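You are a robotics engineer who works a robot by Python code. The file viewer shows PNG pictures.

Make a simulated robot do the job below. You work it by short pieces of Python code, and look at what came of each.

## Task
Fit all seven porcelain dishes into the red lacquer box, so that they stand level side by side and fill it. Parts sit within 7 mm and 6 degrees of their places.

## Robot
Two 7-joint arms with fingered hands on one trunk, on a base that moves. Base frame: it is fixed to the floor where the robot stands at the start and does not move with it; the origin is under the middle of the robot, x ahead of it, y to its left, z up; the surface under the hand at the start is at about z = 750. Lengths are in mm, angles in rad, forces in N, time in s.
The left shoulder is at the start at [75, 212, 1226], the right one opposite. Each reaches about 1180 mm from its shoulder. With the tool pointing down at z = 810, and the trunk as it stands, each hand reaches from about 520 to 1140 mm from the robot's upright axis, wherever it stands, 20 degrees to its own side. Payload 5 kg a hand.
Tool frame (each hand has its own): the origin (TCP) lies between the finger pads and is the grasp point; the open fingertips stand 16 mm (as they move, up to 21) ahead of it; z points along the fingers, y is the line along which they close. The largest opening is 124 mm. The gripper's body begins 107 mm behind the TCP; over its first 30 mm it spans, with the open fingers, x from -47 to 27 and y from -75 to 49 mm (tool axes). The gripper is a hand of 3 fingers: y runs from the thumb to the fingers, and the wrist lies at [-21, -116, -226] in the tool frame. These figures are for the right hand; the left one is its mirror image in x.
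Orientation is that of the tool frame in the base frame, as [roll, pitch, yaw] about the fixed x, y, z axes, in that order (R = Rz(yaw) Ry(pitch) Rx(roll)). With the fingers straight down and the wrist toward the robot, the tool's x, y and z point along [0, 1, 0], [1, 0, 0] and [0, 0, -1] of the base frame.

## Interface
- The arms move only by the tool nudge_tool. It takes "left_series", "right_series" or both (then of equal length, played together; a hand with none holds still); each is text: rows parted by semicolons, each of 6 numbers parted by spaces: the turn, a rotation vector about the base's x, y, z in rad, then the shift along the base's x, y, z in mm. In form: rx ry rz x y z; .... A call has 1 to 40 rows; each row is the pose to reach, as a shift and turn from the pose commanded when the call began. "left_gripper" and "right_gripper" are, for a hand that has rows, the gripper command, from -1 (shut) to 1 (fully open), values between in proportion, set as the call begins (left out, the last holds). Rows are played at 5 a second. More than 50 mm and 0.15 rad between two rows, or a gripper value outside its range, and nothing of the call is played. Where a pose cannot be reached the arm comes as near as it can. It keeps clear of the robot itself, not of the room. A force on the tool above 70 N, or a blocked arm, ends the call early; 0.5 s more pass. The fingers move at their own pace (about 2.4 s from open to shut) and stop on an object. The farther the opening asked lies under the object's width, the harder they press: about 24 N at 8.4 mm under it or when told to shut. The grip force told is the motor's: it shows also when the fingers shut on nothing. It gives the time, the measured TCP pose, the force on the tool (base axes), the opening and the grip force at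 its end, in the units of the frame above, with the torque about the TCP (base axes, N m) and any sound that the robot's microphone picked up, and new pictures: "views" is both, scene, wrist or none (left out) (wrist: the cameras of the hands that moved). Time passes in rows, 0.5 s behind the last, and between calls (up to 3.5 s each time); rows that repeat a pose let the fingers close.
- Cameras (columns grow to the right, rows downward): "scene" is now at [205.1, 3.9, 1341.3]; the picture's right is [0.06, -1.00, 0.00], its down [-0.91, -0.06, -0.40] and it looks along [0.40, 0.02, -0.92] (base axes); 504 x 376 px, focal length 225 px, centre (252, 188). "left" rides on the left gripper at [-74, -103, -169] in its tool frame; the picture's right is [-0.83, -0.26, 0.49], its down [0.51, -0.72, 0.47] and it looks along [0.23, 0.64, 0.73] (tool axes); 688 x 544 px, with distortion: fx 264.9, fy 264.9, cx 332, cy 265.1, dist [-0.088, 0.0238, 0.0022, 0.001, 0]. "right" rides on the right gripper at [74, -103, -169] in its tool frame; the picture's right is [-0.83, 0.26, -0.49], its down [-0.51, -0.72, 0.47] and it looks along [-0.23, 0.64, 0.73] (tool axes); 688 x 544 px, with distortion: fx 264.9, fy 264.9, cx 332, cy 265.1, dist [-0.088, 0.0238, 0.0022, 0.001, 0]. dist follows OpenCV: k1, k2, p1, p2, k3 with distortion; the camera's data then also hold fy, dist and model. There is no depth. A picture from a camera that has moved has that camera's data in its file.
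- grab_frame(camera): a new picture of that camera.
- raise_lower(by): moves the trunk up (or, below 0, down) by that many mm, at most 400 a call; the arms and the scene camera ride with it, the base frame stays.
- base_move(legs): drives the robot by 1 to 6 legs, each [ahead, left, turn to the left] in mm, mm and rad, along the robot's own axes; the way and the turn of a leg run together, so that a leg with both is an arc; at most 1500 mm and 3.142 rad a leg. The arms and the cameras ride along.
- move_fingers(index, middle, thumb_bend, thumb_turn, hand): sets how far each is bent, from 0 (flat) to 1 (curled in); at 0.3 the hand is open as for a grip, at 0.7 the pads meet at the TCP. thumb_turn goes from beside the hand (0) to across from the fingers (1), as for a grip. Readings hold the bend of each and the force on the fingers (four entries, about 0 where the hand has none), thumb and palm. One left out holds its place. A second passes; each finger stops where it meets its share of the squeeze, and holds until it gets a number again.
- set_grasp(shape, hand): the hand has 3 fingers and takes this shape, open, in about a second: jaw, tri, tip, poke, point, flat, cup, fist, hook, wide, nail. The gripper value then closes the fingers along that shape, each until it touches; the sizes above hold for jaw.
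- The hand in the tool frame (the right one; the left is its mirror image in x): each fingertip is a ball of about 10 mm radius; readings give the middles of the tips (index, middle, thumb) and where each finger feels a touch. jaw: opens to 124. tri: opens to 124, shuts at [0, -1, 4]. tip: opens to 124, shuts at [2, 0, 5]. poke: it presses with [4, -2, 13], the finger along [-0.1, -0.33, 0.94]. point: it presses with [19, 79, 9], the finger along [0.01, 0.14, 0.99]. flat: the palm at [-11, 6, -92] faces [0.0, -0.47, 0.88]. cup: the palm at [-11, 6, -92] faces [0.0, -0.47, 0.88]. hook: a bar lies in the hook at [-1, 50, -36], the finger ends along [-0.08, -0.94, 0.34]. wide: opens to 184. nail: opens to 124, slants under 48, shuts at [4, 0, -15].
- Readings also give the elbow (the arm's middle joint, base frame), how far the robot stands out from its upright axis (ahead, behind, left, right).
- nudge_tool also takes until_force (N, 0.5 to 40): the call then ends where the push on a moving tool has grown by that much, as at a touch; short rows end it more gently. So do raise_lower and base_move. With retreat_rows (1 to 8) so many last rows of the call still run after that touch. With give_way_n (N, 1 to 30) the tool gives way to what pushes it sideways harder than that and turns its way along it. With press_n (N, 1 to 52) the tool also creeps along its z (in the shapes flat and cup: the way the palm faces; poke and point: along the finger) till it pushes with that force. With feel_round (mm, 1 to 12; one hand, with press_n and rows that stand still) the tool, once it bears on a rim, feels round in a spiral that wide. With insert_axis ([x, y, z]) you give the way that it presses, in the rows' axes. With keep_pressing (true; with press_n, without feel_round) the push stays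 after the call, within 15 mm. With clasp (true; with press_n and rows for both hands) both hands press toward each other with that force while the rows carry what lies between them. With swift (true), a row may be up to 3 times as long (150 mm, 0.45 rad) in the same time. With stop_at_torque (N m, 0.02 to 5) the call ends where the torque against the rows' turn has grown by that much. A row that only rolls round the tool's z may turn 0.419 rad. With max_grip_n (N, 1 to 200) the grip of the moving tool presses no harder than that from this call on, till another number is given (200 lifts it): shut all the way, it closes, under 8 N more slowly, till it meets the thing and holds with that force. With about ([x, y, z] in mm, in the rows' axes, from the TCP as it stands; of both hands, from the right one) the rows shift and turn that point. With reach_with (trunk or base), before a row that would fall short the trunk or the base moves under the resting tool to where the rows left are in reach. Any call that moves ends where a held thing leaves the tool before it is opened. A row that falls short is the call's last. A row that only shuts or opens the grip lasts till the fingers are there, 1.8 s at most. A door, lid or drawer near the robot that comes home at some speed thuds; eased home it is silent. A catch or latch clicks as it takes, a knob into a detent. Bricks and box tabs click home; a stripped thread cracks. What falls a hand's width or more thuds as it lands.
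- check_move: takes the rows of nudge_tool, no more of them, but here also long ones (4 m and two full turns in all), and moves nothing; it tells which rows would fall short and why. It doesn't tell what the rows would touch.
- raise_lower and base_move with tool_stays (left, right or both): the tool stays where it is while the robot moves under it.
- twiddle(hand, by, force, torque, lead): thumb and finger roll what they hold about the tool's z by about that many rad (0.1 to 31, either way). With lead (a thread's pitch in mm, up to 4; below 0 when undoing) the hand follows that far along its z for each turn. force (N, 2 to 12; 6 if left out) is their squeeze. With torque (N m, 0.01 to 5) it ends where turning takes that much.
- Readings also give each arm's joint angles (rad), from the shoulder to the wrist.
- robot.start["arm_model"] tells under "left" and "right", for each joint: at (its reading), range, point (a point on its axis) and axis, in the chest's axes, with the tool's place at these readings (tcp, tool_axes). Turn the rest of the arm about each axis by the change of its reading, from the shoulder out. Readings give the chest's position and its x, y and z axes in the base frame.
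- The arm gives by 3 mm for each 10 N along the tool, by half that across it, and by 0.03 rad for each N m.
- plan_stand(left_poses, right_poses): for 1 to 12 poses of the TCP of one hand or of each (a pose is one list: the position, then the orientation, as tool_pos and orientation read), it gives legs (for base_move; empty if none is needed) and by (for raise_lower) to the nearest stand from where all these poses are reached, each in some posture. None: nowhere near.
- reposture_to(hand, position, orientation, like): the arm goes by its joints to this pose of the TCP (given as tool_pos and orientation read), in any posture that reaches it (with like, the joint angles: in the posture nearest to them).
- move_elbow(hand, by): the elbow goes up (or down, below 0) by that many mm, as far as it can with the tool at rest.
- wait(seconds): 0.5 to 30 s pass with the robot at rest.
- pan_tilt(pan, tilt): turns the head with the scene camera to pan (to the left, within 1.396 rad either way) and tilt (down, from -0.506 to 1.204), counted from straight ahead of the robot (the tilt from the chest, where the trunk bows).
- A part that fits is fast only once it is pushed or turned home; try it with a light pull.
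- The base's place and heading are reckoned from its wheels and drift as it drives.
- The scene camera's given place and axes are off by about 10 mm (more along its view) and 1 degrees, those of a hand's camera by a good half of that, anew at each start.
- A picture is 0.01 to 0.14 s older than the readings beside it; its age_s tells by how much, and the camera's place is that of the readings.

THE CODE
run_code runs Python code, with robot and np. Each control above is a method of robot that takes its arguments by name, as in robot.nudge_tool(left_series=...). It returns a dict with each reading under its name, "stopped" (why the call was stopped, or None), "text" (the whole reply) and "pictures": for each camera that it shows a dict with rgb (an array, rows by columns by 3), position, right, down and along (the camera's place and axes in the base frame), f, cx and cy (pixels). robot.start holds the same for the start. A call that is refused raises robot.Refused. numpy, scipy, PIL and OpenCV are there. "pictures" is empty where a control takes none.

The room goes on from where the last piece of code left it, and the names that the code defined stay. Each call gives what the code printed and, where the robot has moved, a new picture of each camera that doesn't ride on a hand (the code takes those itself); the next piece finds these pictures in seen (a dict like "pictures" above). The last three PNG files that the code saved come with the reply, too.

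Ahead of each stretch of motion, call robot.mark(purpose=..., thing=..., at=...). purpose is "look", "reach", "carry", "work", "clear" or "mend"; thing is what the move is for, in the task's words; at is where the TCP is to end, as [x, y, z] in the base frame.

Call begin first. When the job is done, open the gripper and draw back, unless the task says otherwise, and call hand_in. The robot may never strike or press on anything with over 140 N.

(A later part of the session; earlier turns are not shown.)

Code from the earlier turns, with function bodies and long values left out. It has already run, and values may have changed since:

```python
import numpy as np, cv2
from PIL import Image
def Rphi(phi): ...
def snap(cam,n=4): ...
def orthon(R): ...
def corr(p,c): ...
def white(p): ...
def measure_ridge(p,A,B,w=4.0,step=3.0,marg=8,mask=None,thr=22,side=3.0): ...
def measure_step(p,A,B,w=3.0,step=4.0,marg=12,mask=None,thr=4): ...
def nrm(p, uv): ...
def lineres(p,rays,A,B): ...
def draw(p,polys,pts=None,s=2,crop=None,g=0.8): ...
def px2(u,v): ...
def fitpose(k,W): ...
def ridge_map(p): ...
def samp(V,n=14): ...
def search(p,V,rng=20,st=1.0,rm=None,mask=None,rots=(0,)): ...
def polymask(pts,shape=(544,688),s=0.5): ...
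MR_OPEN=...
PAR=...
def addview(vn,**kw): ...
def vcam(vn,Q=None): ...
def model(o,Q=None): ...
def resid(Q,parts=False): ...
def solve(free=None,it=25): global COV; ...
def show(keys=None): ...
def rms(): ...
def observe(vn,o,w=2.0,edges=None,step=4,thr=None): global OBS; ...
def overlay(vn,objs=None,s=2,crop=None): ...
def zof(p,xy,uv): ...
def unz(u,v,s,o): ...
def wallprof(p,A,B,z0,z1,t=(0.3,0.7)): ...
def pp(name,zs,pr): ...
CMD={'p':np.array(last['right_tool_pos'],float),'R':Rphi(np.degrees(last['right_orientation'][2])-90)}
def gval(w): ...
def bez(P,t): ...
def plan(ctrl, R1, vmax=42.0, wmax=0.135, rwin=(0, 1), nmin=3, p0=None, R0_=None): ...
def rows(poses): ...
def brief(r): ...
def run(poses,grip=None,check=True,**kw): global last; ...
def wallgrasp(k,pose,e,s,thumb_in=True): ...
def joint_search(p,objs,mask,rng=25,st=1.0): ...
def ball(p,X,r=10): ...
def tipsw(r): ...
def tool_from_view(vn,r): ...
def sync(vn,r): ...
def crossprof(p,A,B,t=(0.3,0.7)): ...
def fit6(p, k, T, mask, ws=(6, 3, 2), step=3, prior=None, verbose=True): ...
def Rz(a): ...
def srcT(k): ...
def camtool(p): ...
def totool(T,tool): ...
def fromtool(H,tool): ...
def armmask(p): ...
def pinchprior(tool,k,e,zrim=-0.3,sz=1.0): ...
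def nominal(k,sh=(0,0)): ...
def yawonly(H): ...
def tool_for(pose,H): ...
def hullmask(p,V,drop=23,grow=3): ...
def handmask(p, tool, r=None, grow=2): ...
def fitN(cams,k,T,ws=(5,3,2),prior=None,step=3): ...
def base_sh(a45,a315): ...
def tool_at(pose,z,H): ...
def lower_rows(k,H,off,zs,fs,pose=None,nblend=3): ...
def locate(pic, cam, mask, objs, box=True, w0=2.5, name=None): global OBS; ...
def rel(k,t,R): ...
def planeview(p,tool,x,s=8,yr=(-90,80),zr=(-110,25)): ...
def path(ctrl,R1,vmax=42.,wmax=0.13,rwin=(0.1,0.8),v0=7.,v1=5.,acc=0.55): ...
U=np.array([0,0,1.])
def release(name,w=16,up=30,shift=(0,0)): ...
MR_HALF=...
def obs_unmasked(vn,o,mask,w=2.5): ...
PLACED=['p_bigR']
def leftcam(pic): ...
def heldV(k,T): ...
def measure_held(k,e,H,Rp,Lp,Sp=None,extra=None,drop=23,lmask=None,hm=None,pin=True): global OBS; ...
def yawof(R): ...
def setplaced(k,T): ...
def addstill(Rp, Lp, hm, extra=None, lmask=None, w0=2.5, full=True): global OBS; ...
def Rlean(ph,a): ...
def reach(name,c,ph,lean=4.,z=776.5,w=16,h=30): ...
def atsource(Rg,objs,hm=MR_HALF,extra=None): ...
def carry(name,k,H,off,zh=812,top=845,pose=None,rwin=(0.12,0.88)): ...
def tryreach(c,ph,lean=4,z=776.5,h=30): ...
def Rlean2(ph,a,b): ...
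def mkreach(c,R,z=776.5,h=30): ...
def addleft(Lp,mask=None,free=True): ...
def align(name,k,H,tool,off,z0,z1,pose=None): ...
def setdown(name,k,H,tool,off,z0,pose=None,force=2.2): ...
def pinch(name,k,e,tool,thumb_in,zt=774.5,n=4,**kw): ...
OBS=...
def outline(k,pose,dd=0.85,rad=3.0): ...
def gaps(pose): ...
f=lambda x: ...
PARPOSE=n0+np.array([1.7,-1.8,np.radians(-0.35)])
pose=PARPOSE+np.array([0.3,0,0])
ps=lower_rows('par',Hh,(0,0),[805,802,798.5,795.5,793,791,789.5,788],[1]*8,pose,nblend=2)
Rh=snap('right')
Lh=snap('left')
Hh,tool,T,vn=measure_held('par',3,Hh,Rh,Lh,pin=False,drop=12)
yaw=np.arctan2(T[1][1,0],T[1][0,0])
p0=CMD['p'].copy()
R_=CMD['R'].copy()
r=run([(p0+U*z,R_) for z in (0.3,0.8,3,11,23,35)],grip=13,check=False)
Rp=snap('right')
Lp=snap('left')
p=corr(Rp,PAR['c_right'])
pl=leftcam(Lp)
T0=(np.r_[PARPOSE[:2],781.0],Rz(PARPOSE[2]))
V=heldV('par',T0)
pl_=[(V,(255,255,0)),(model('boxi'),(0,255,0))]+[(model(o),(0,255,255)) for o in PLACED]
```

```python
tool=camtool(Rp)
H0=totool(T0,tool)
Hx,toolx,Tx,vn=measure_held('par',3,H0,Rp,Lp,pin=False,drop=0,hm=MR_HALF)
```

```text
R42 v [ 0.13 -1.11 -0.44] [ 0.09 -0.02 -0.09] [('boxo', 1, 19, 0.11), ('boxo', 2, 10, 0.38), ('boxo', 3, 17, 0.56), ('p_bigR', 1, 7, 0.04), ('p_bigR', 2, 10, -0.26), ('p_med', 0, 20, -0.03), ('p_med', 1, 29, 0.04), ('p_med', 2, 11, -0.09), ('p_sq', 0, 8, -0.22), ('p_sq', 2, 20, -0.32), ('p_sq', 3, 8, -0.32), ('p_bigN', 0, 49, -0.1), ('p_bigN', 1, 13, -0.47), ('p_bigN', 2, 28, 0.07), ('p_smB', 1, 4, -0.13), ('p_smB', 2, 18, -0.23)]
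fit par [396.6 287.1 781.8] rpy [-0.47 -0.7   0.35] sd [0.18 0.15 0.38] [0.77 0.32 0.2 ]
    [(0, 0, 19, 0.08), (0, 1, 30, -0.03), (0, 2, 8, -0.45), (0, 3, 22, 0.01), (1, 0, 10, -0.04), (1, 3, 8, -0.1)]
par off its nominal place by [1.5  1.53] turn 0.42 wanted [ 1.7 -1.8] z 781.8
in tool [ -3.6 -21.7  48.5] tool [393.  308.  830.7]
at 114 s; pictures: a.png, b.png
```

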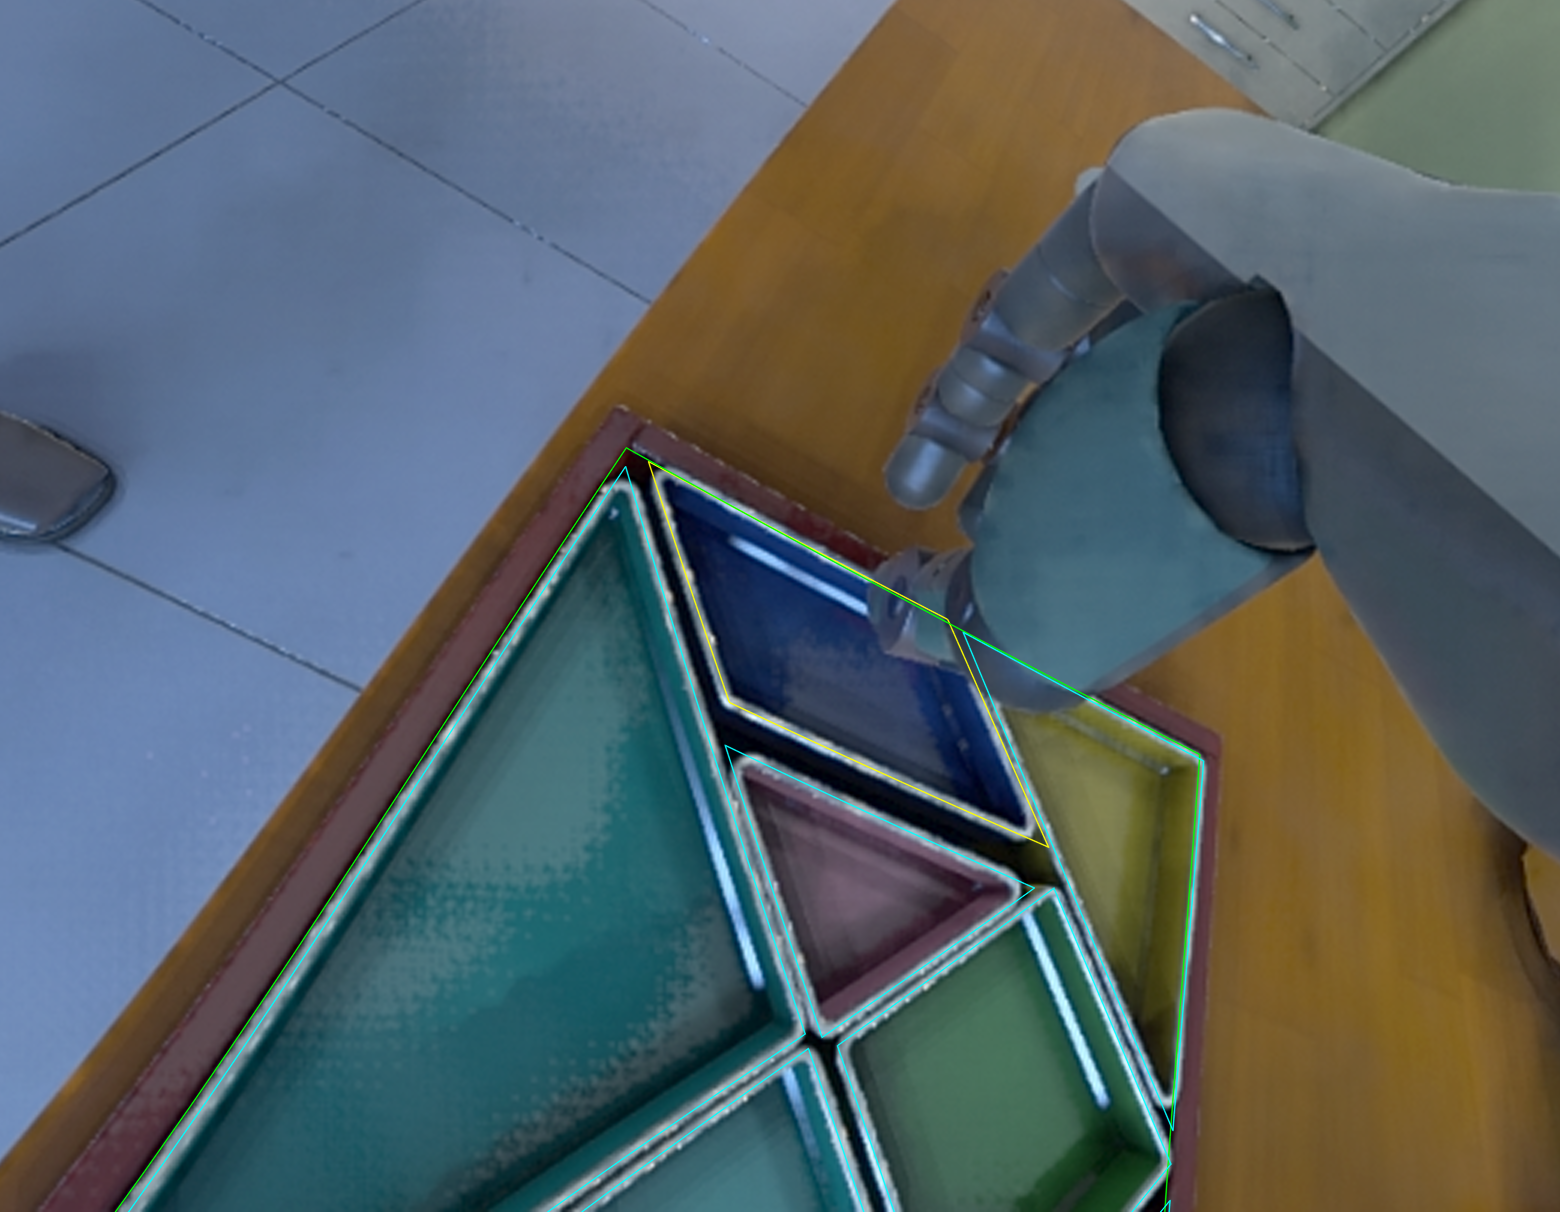

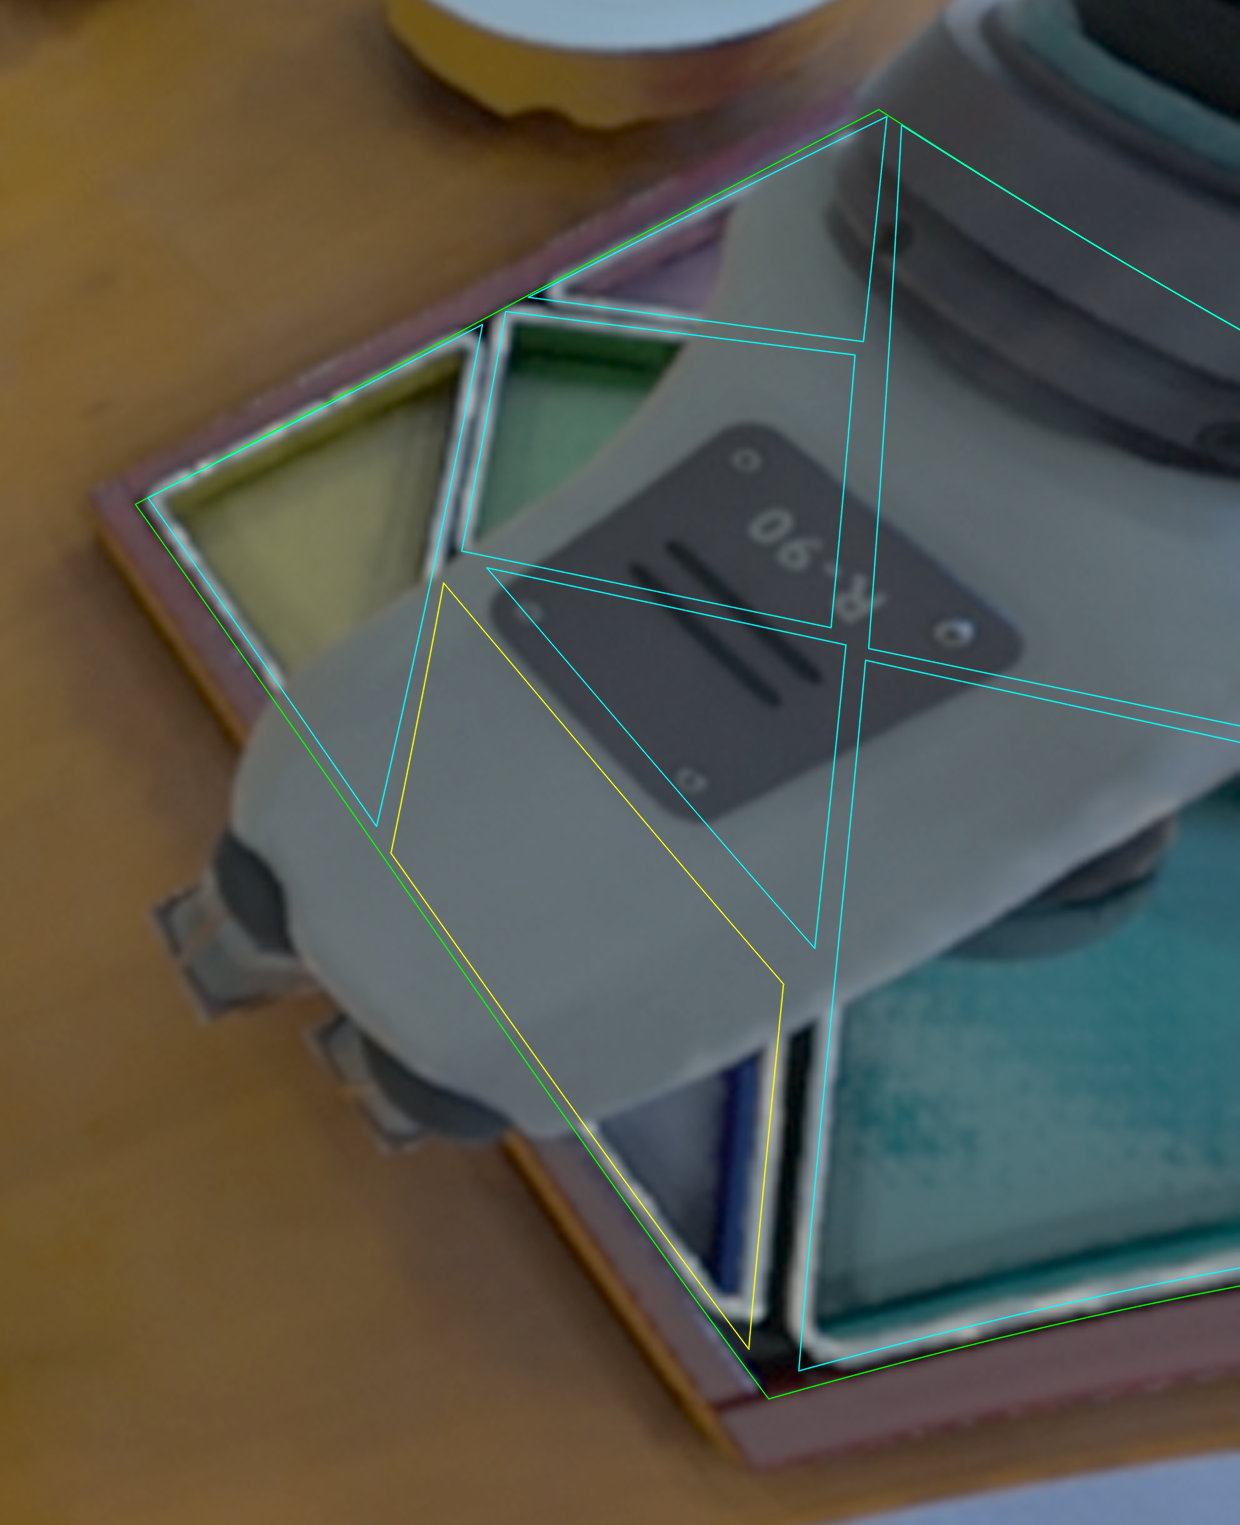

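```python
setplaced('par',Tx)
goal=np.array([380.,-10.,970.])
ps=path([np.array([393.,307.,935.]),np.array([388.,160.,975.]),goal],Rphi(45),rwin=(0.15,0.95))
print(len(ps))
robot.mark(purpose='clear',thing='red lacquer box with the seven dishes',at=[float(v) for v in goal])
r=run(ps,grip=124)
print(r['right_gripper_width'])
Rp=snap('right'); Lp=snap('left'); Sp=snap('scene')
Image.fromarray(Rp['rgb']).resize((1376,1088),Image.LANCZOS).save('a.png')
Image.fromarray(Lp['rgb']).resize((1376,1088),Image.LANCZOS).save('b.png')
Image.fromarray(Sp['rgb']).resize((1512,1128),Image.LANCZOS).save('c.png')
```

```text
14
t 117.3 stop None pos [378.8, -9.9, 969.7] cmd [380. -10. 970.] rot err [ 0.06 -0.06  0.33] F [-0.4, 0.1, 0.7] M [0.0, 0.01, -0.01]
  w 118.2 gf 0.1 ff [0.1, 0.1, 0.1, 0.0, 0.0, 0.1] tips [[9.2, 71.2, 3.6], [-15.6, 71.7, 5.3], [1.1, -72.8, 2.6]] elbow [-11.6, -372.2, 1053.0] q [1.15, 1.066, -0.536, 2.107, 1.323, -1.274, -0.017]
   ["right joints allow a turn about the tool's z of: [2.618, -3.142]"]
118.2
at 117 s; pictures: scene, a.png, b.png, c.png
```

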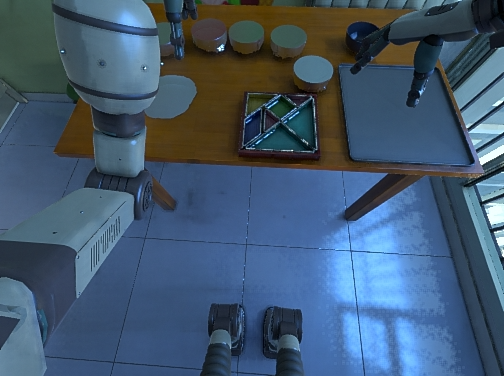

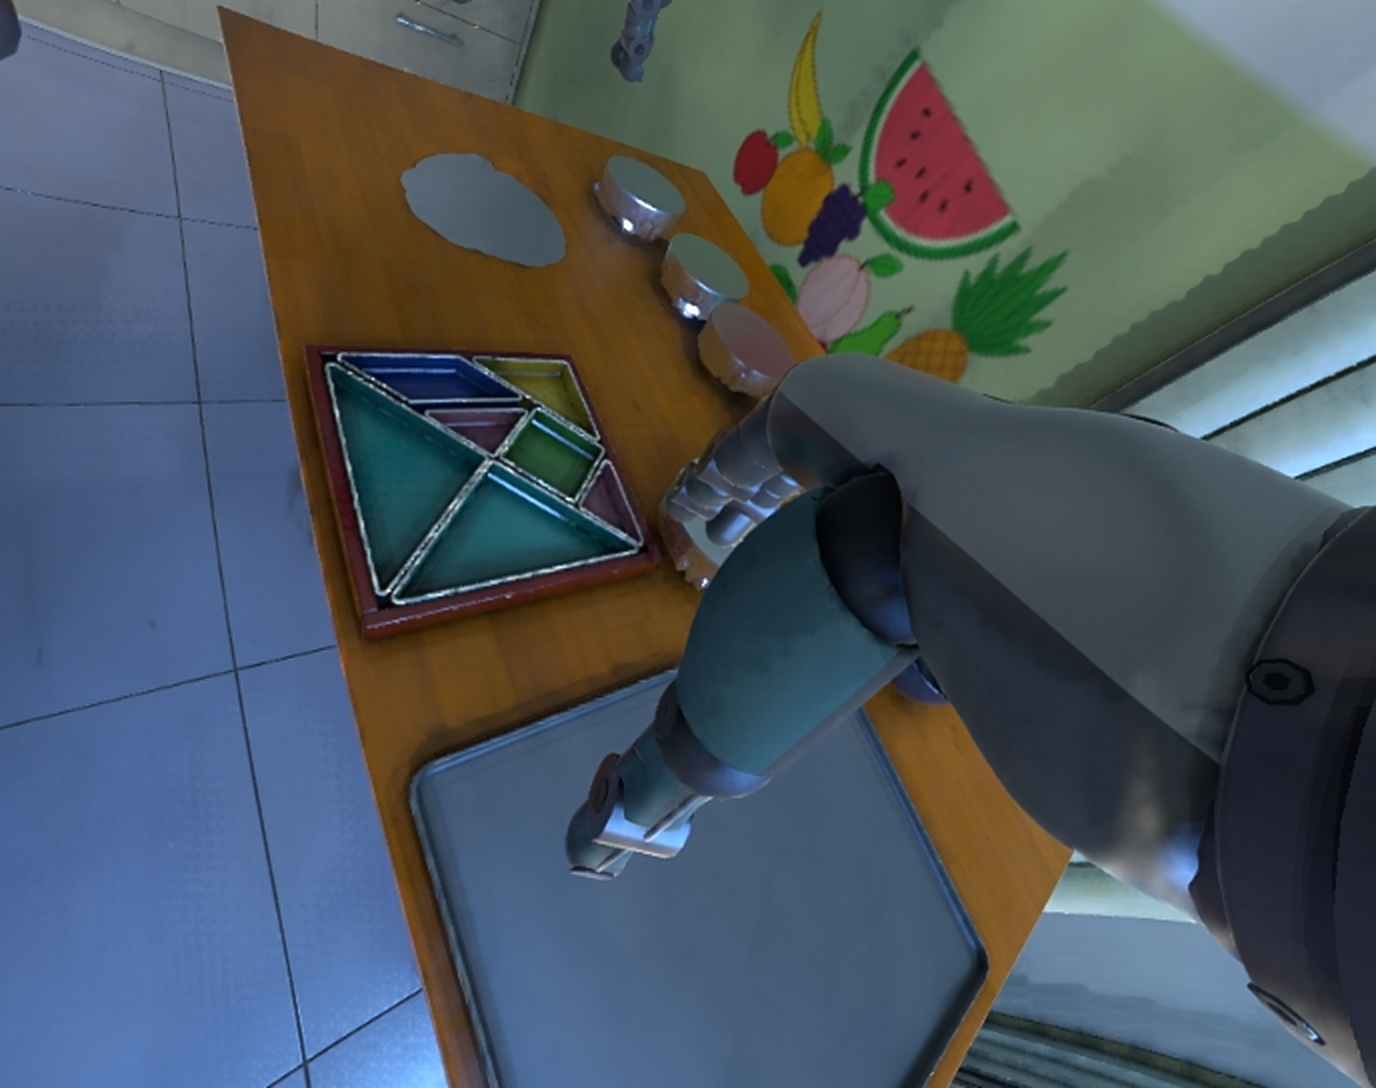

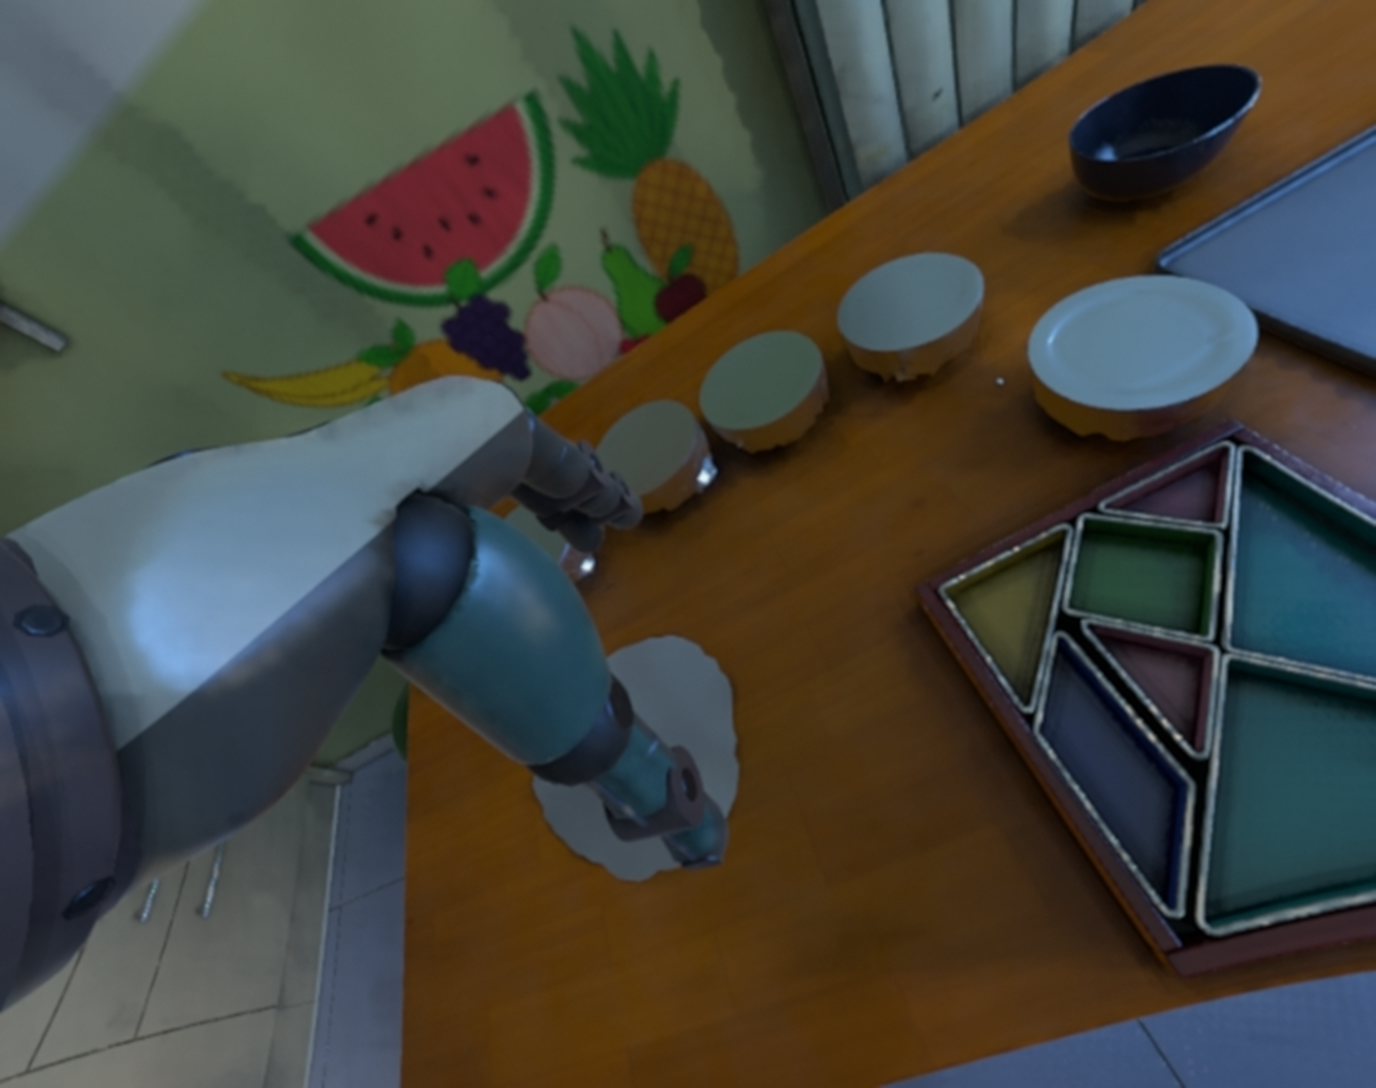

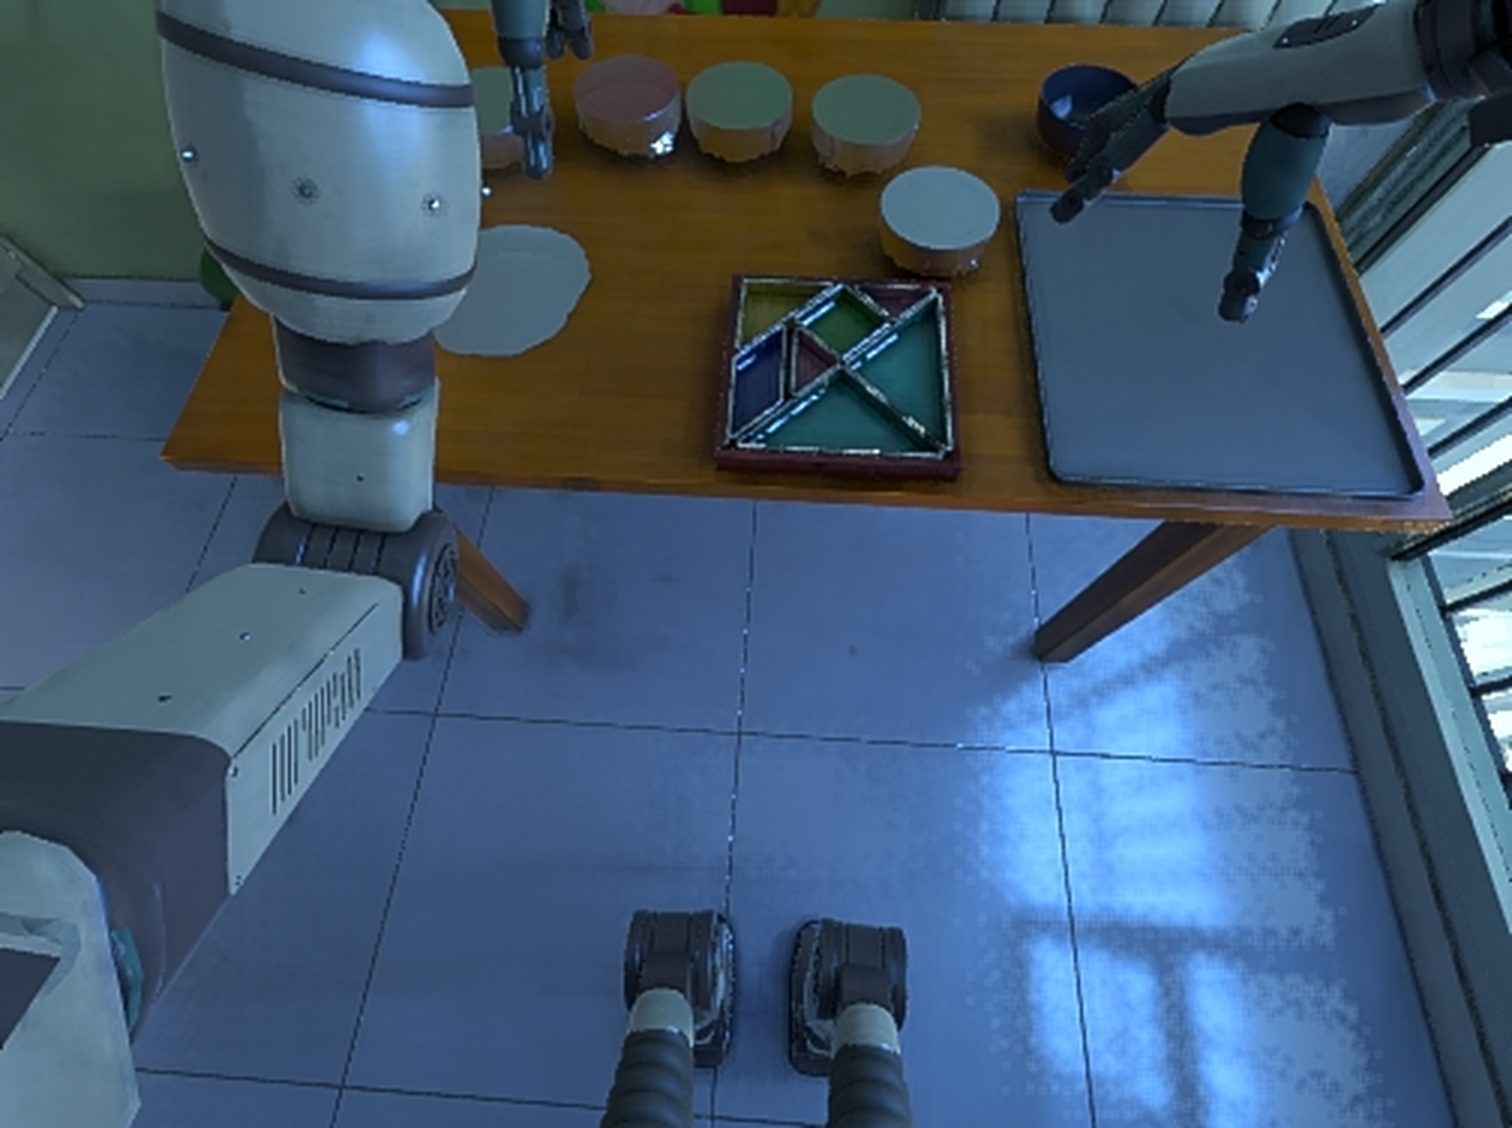

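```python
import copy
bak=(copy.deepcopy(PAR),list(OBS))
vn,tl=addstill(Rp,Lp,MR_OPEN,lmask=np.zeros((544,688),bool))
ln='L'+vn[1:]
p=vcam(vn); pl=vcam(ln); Z=np.zeros((544,688),bool)
print('zp',PAR['zp'])
for o in PLACED:
    k=o[2:]; Tq=(np.r_[PAR[o][:2],PAR['zp'][0]],Rz(PAR[o][2]))
    t,R,V=fitN([(p,MR_OPEN,0.3),(pl,Z,0.4)],k,Tq,ws=(2,1.5),step=2); rel(k,t,R); print('    corner z',V[:,2].round(1))
pl_=[(model('boxi'),(0,255,0))]+[(model(o),(0,255,255)) for o in PLACED]
Image.fromarray(draw(p,pl_,None,6,(135,155,345,335),0.7)).save('a.png')
Image.fromarray(draw(pl,pl_,None,5,(440,195,688,500),0.6)).save('b.png')
s0=robot.start['pictures']['scene']['rgb']
Image.fromarray(s0).resize((1512,1128),Image.LANCZOS).save('c.png')
```

```text
bigR off its nominal place by [-1.85 -0.56] turn 0.19 wanted [-1.  0.] z 781.1
med off its nominal place by [1.14 0.01] turn -0.7 wanted [0 0] z 781.1
smA off its nominal place by [-0.04 -2.94] turn -1.29 wanted [ 0.2 -2.3] z 781.1
sq off its nominal place by [ 1.5  -1.65] turn -0.19 wanted [ 0.7 -2. ] z 781.1
bigN off its nominal place by [-0.71 -0.89] turn -0.34 wanted [-0.4  0. ] z 781.1
smB off its nominal place by [ 0.75 -4.25] turn -0.69 wanted [ 0.6 -3.2] z 781.1
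par off its nominal place by [1.14 1.85] turn 0.47 wanted [ 1.7 -1.8] z 781.1
R43 [-0.21 -0.03 -1.06] box [ 4.22489e+02  2.03052e+02 -1.00000e-03]
zp [781.05514259]
fit bigR [419.8 130.  780.9] rpy [-0.15 -1.27  0.3 ] sd [0.23 0.2  0.49] [0.5  0.5  0.17]
    [(0, 0, 97, 0.29), (0, 1, 48, 0.15), (0, 2, 45, 0.34), (1, 0, 31, -0.04), (1, 1, 57, 0.06)]
bigR off its nominal place by [-2.65  0.24] turn 0.37 wanted [-1.  0.] z 780.9
    corner z [778.7 783.3 780.7]
fit med [497.2 276.2 780.3] rpy [ 1.33 -0.72 -0.6 ] sd [0.25 0.18 0.29] [0.51 0.5  0.25]
    [(0, 0, 48, 0.22), (0, 1, 42, 0.1), (0, 2, 41, 0.02), (1, 0, 34, 0.0), (1, 1, 44, 0.03), (1, 2, 44, 0.07)]
med off its nominal place by [ 1.27 -0.06] turn -0.52 wanted [0 0] z 780.3
    corner z [780.2 779.1 781.5]
fit smA [514.1 144.5 779.9] rpy [ 0.55 -2.13 -1.14] sd [0.21 0.24 0.35] [0.84 1.14 0.43]
    [(0, 0, 40, 0.08), (0, 1, 10, 0.01), (0, 2, 27, 0.02), (1, 0, 41, -0.1), (1, 2, 20, -0.03)]
smA off its nominal place by [-0.03 -3.49] turn -1.06 wanted [ 0.2 -2.3] z 779.9
    corner z [780.  780.9 778.6]
fit sq [478.  202.6 782.4] rpy [ 0.77 -1.33 -0.51] sd [0.15 0.14 0.24] [0.62 0.58 0.34]
    [(0, 0, 15, -0.02), (0, 1, 6, 0.32), (0, 2, 20, -0.0), (0, 3, 27, 0.19), (1, 0, 29, -0.02), (1, 2, 22, -0.17), (1, 3, 14, 0.23)]
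sq off its nominal place by [ 0.54 -0.4 ] turn -0.43 wanted [ 0.7 -2. ] z 782.4
    corner z [781.2 781.7 783.6 783.1]
fit bigN [348.5 202.2 782. ] rpy [-0.67 -0.62 -0.45] sd [0.1  0.18 0.53] [0.47 0.66 0.1 ]
    [(0, 0, 96, -0.03), (0, 1, 42, 1.05), (0, 2, 62, -0.01), (1, 0, 29, 0.19), (1, 2, 56, 0.07)]
bigN off its nominal place by [-0.69 -0.97] turn -0.38 wanted [-0.4  0. ] z 782.0
    corner z [780.4 782.9 782.8]
fit smB [423.8 234.6 780.5] rpy [ 1.2  -2.   -0.81] sd [0.17 0.13 0.25] [0.91 0.58 0.32]
    [(0, 0, 25, 0.11), (0, 1, 27, 0.11), (0, 2, 39, 0.13), (1, 0, 11, 0.12), (1, 1, 13, 0.42), (1, 2, 41, 0.65)]
smB off its nominal place by [ 1.24 -5.13] turn -0.72 wanted [ 0.6 -3.2] z 780.5
    corner z [779.1 779.8 782.5]
fit par [396.3 287.4 781.4] rpy [ 0.12 -0.53  0.43] sd [0.2  0.12 0.19] [0.55 0.28 0.14]
    [(0, 0, 15, -0.16), (0, 1, 43, 0.2), (0, 2, 26, 0.46), (0, 3, 44, -0.13), (1, 0, 28, -0.01), (1, 1, 44, -0.25), (1, 2, 8, -0.36), (1, 3, 44, 0.06)]
par off its nominal place by [1.23 1.81] turn 0.5 wanted [ 1.7 -1.8] z 781.4
    corner z [780.7 781.1 782.  781.7]
at 117 s; pictures: a.png, b.png, c.png
```

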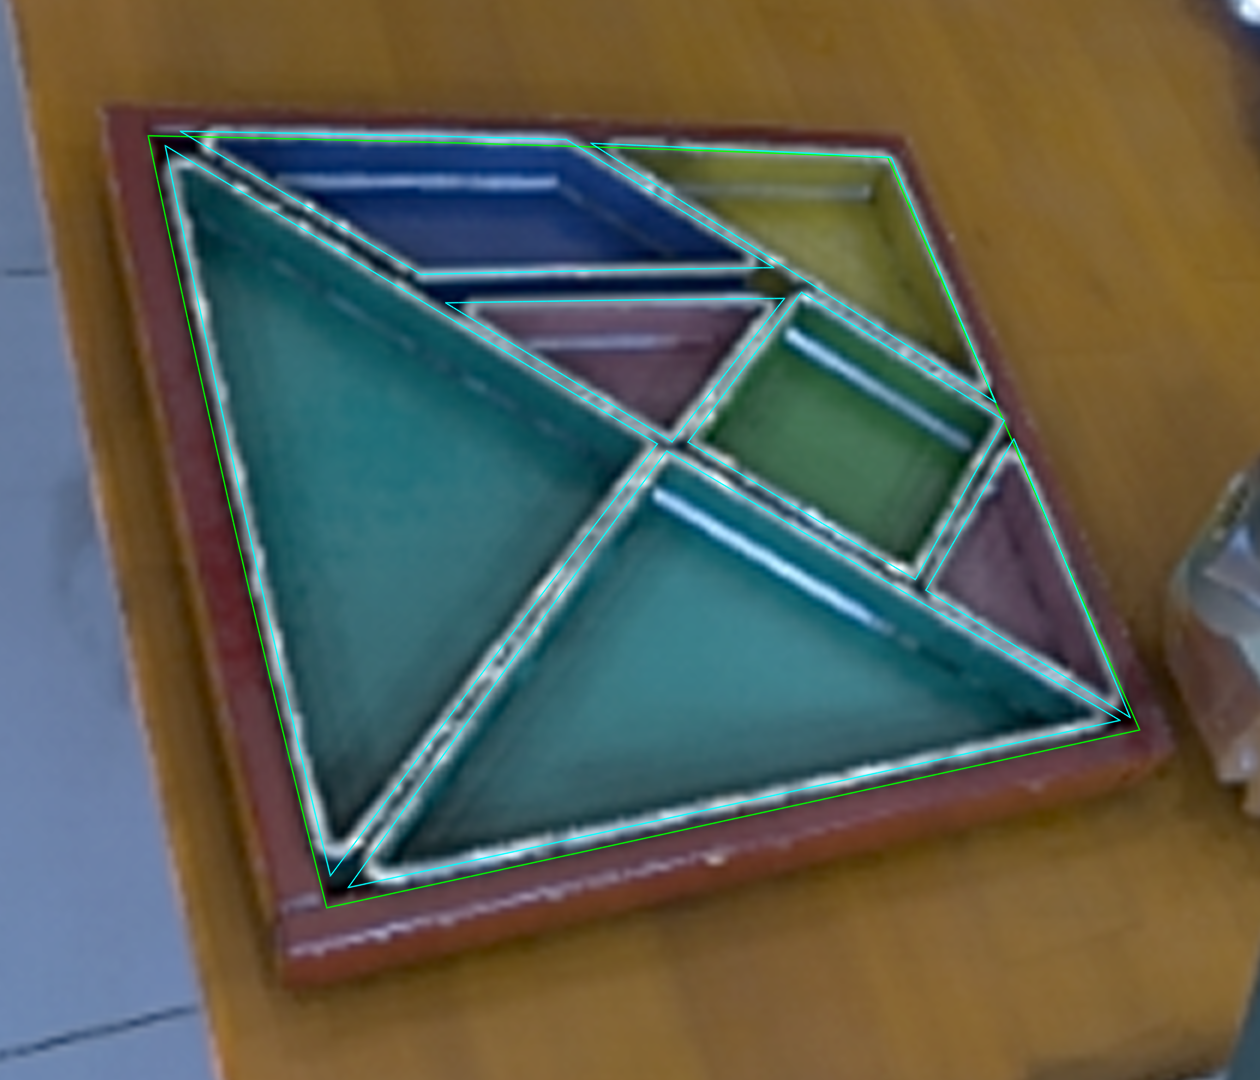

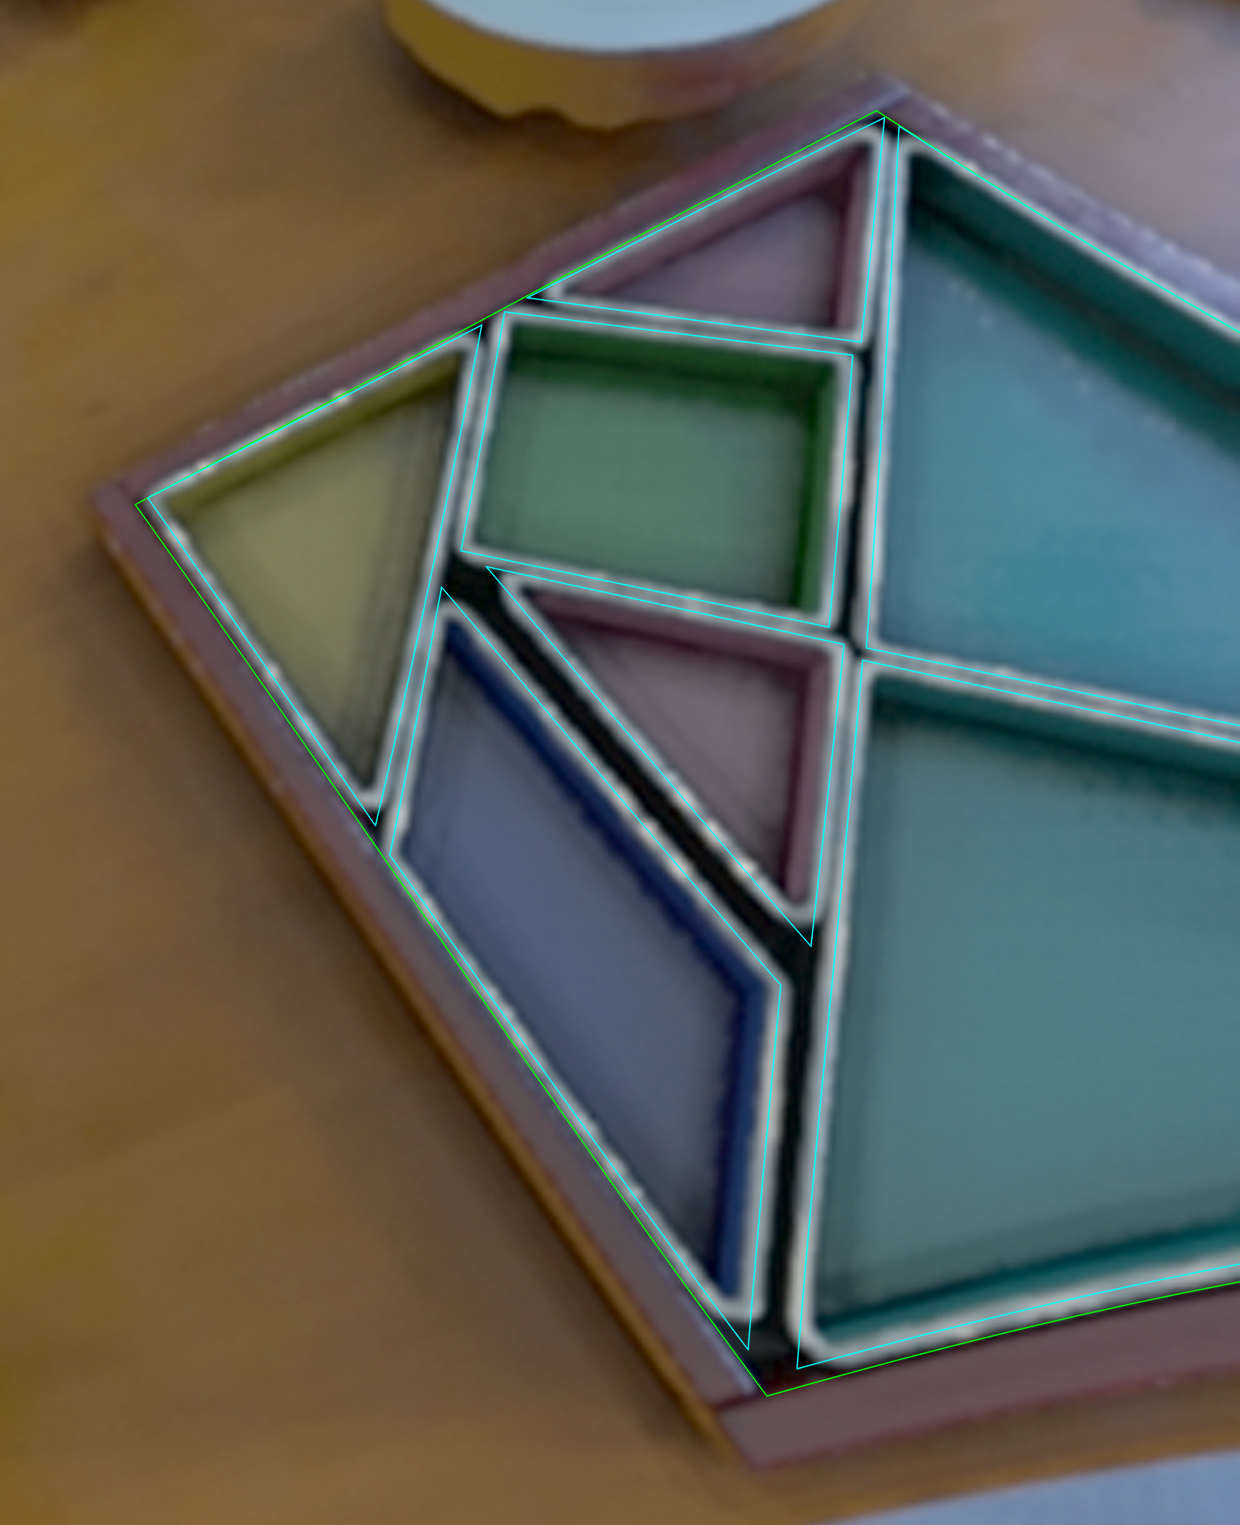

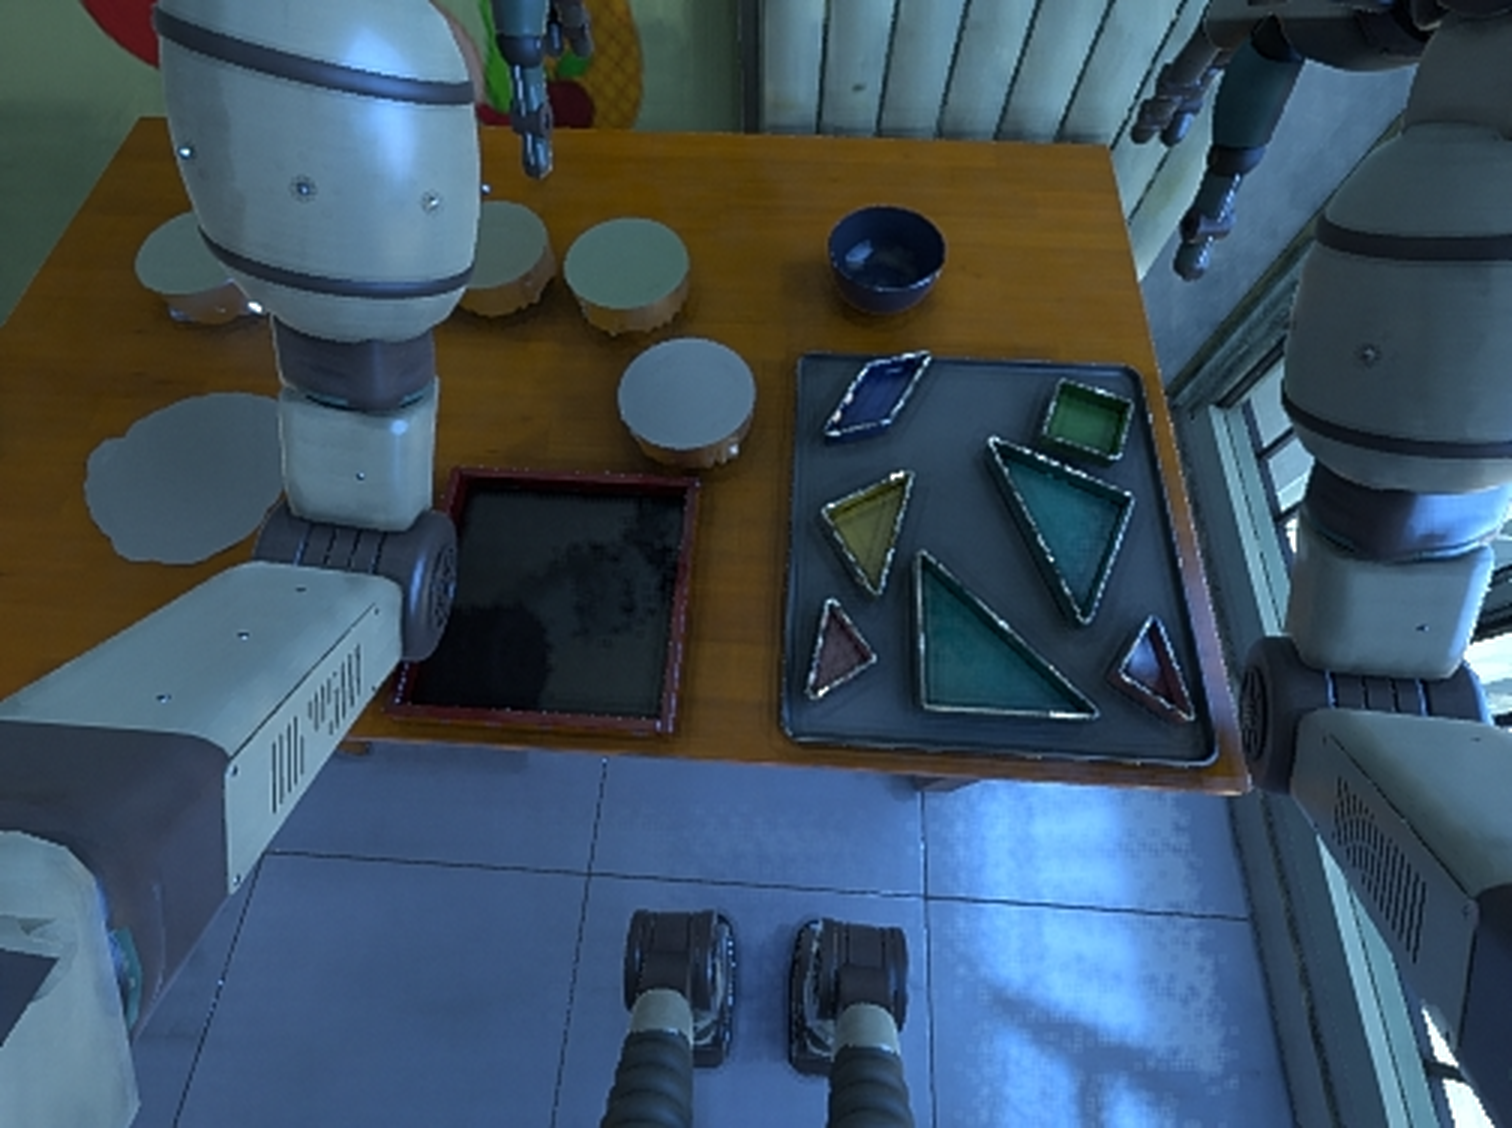

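Request:
hand_in()

```text
Handed in.
```

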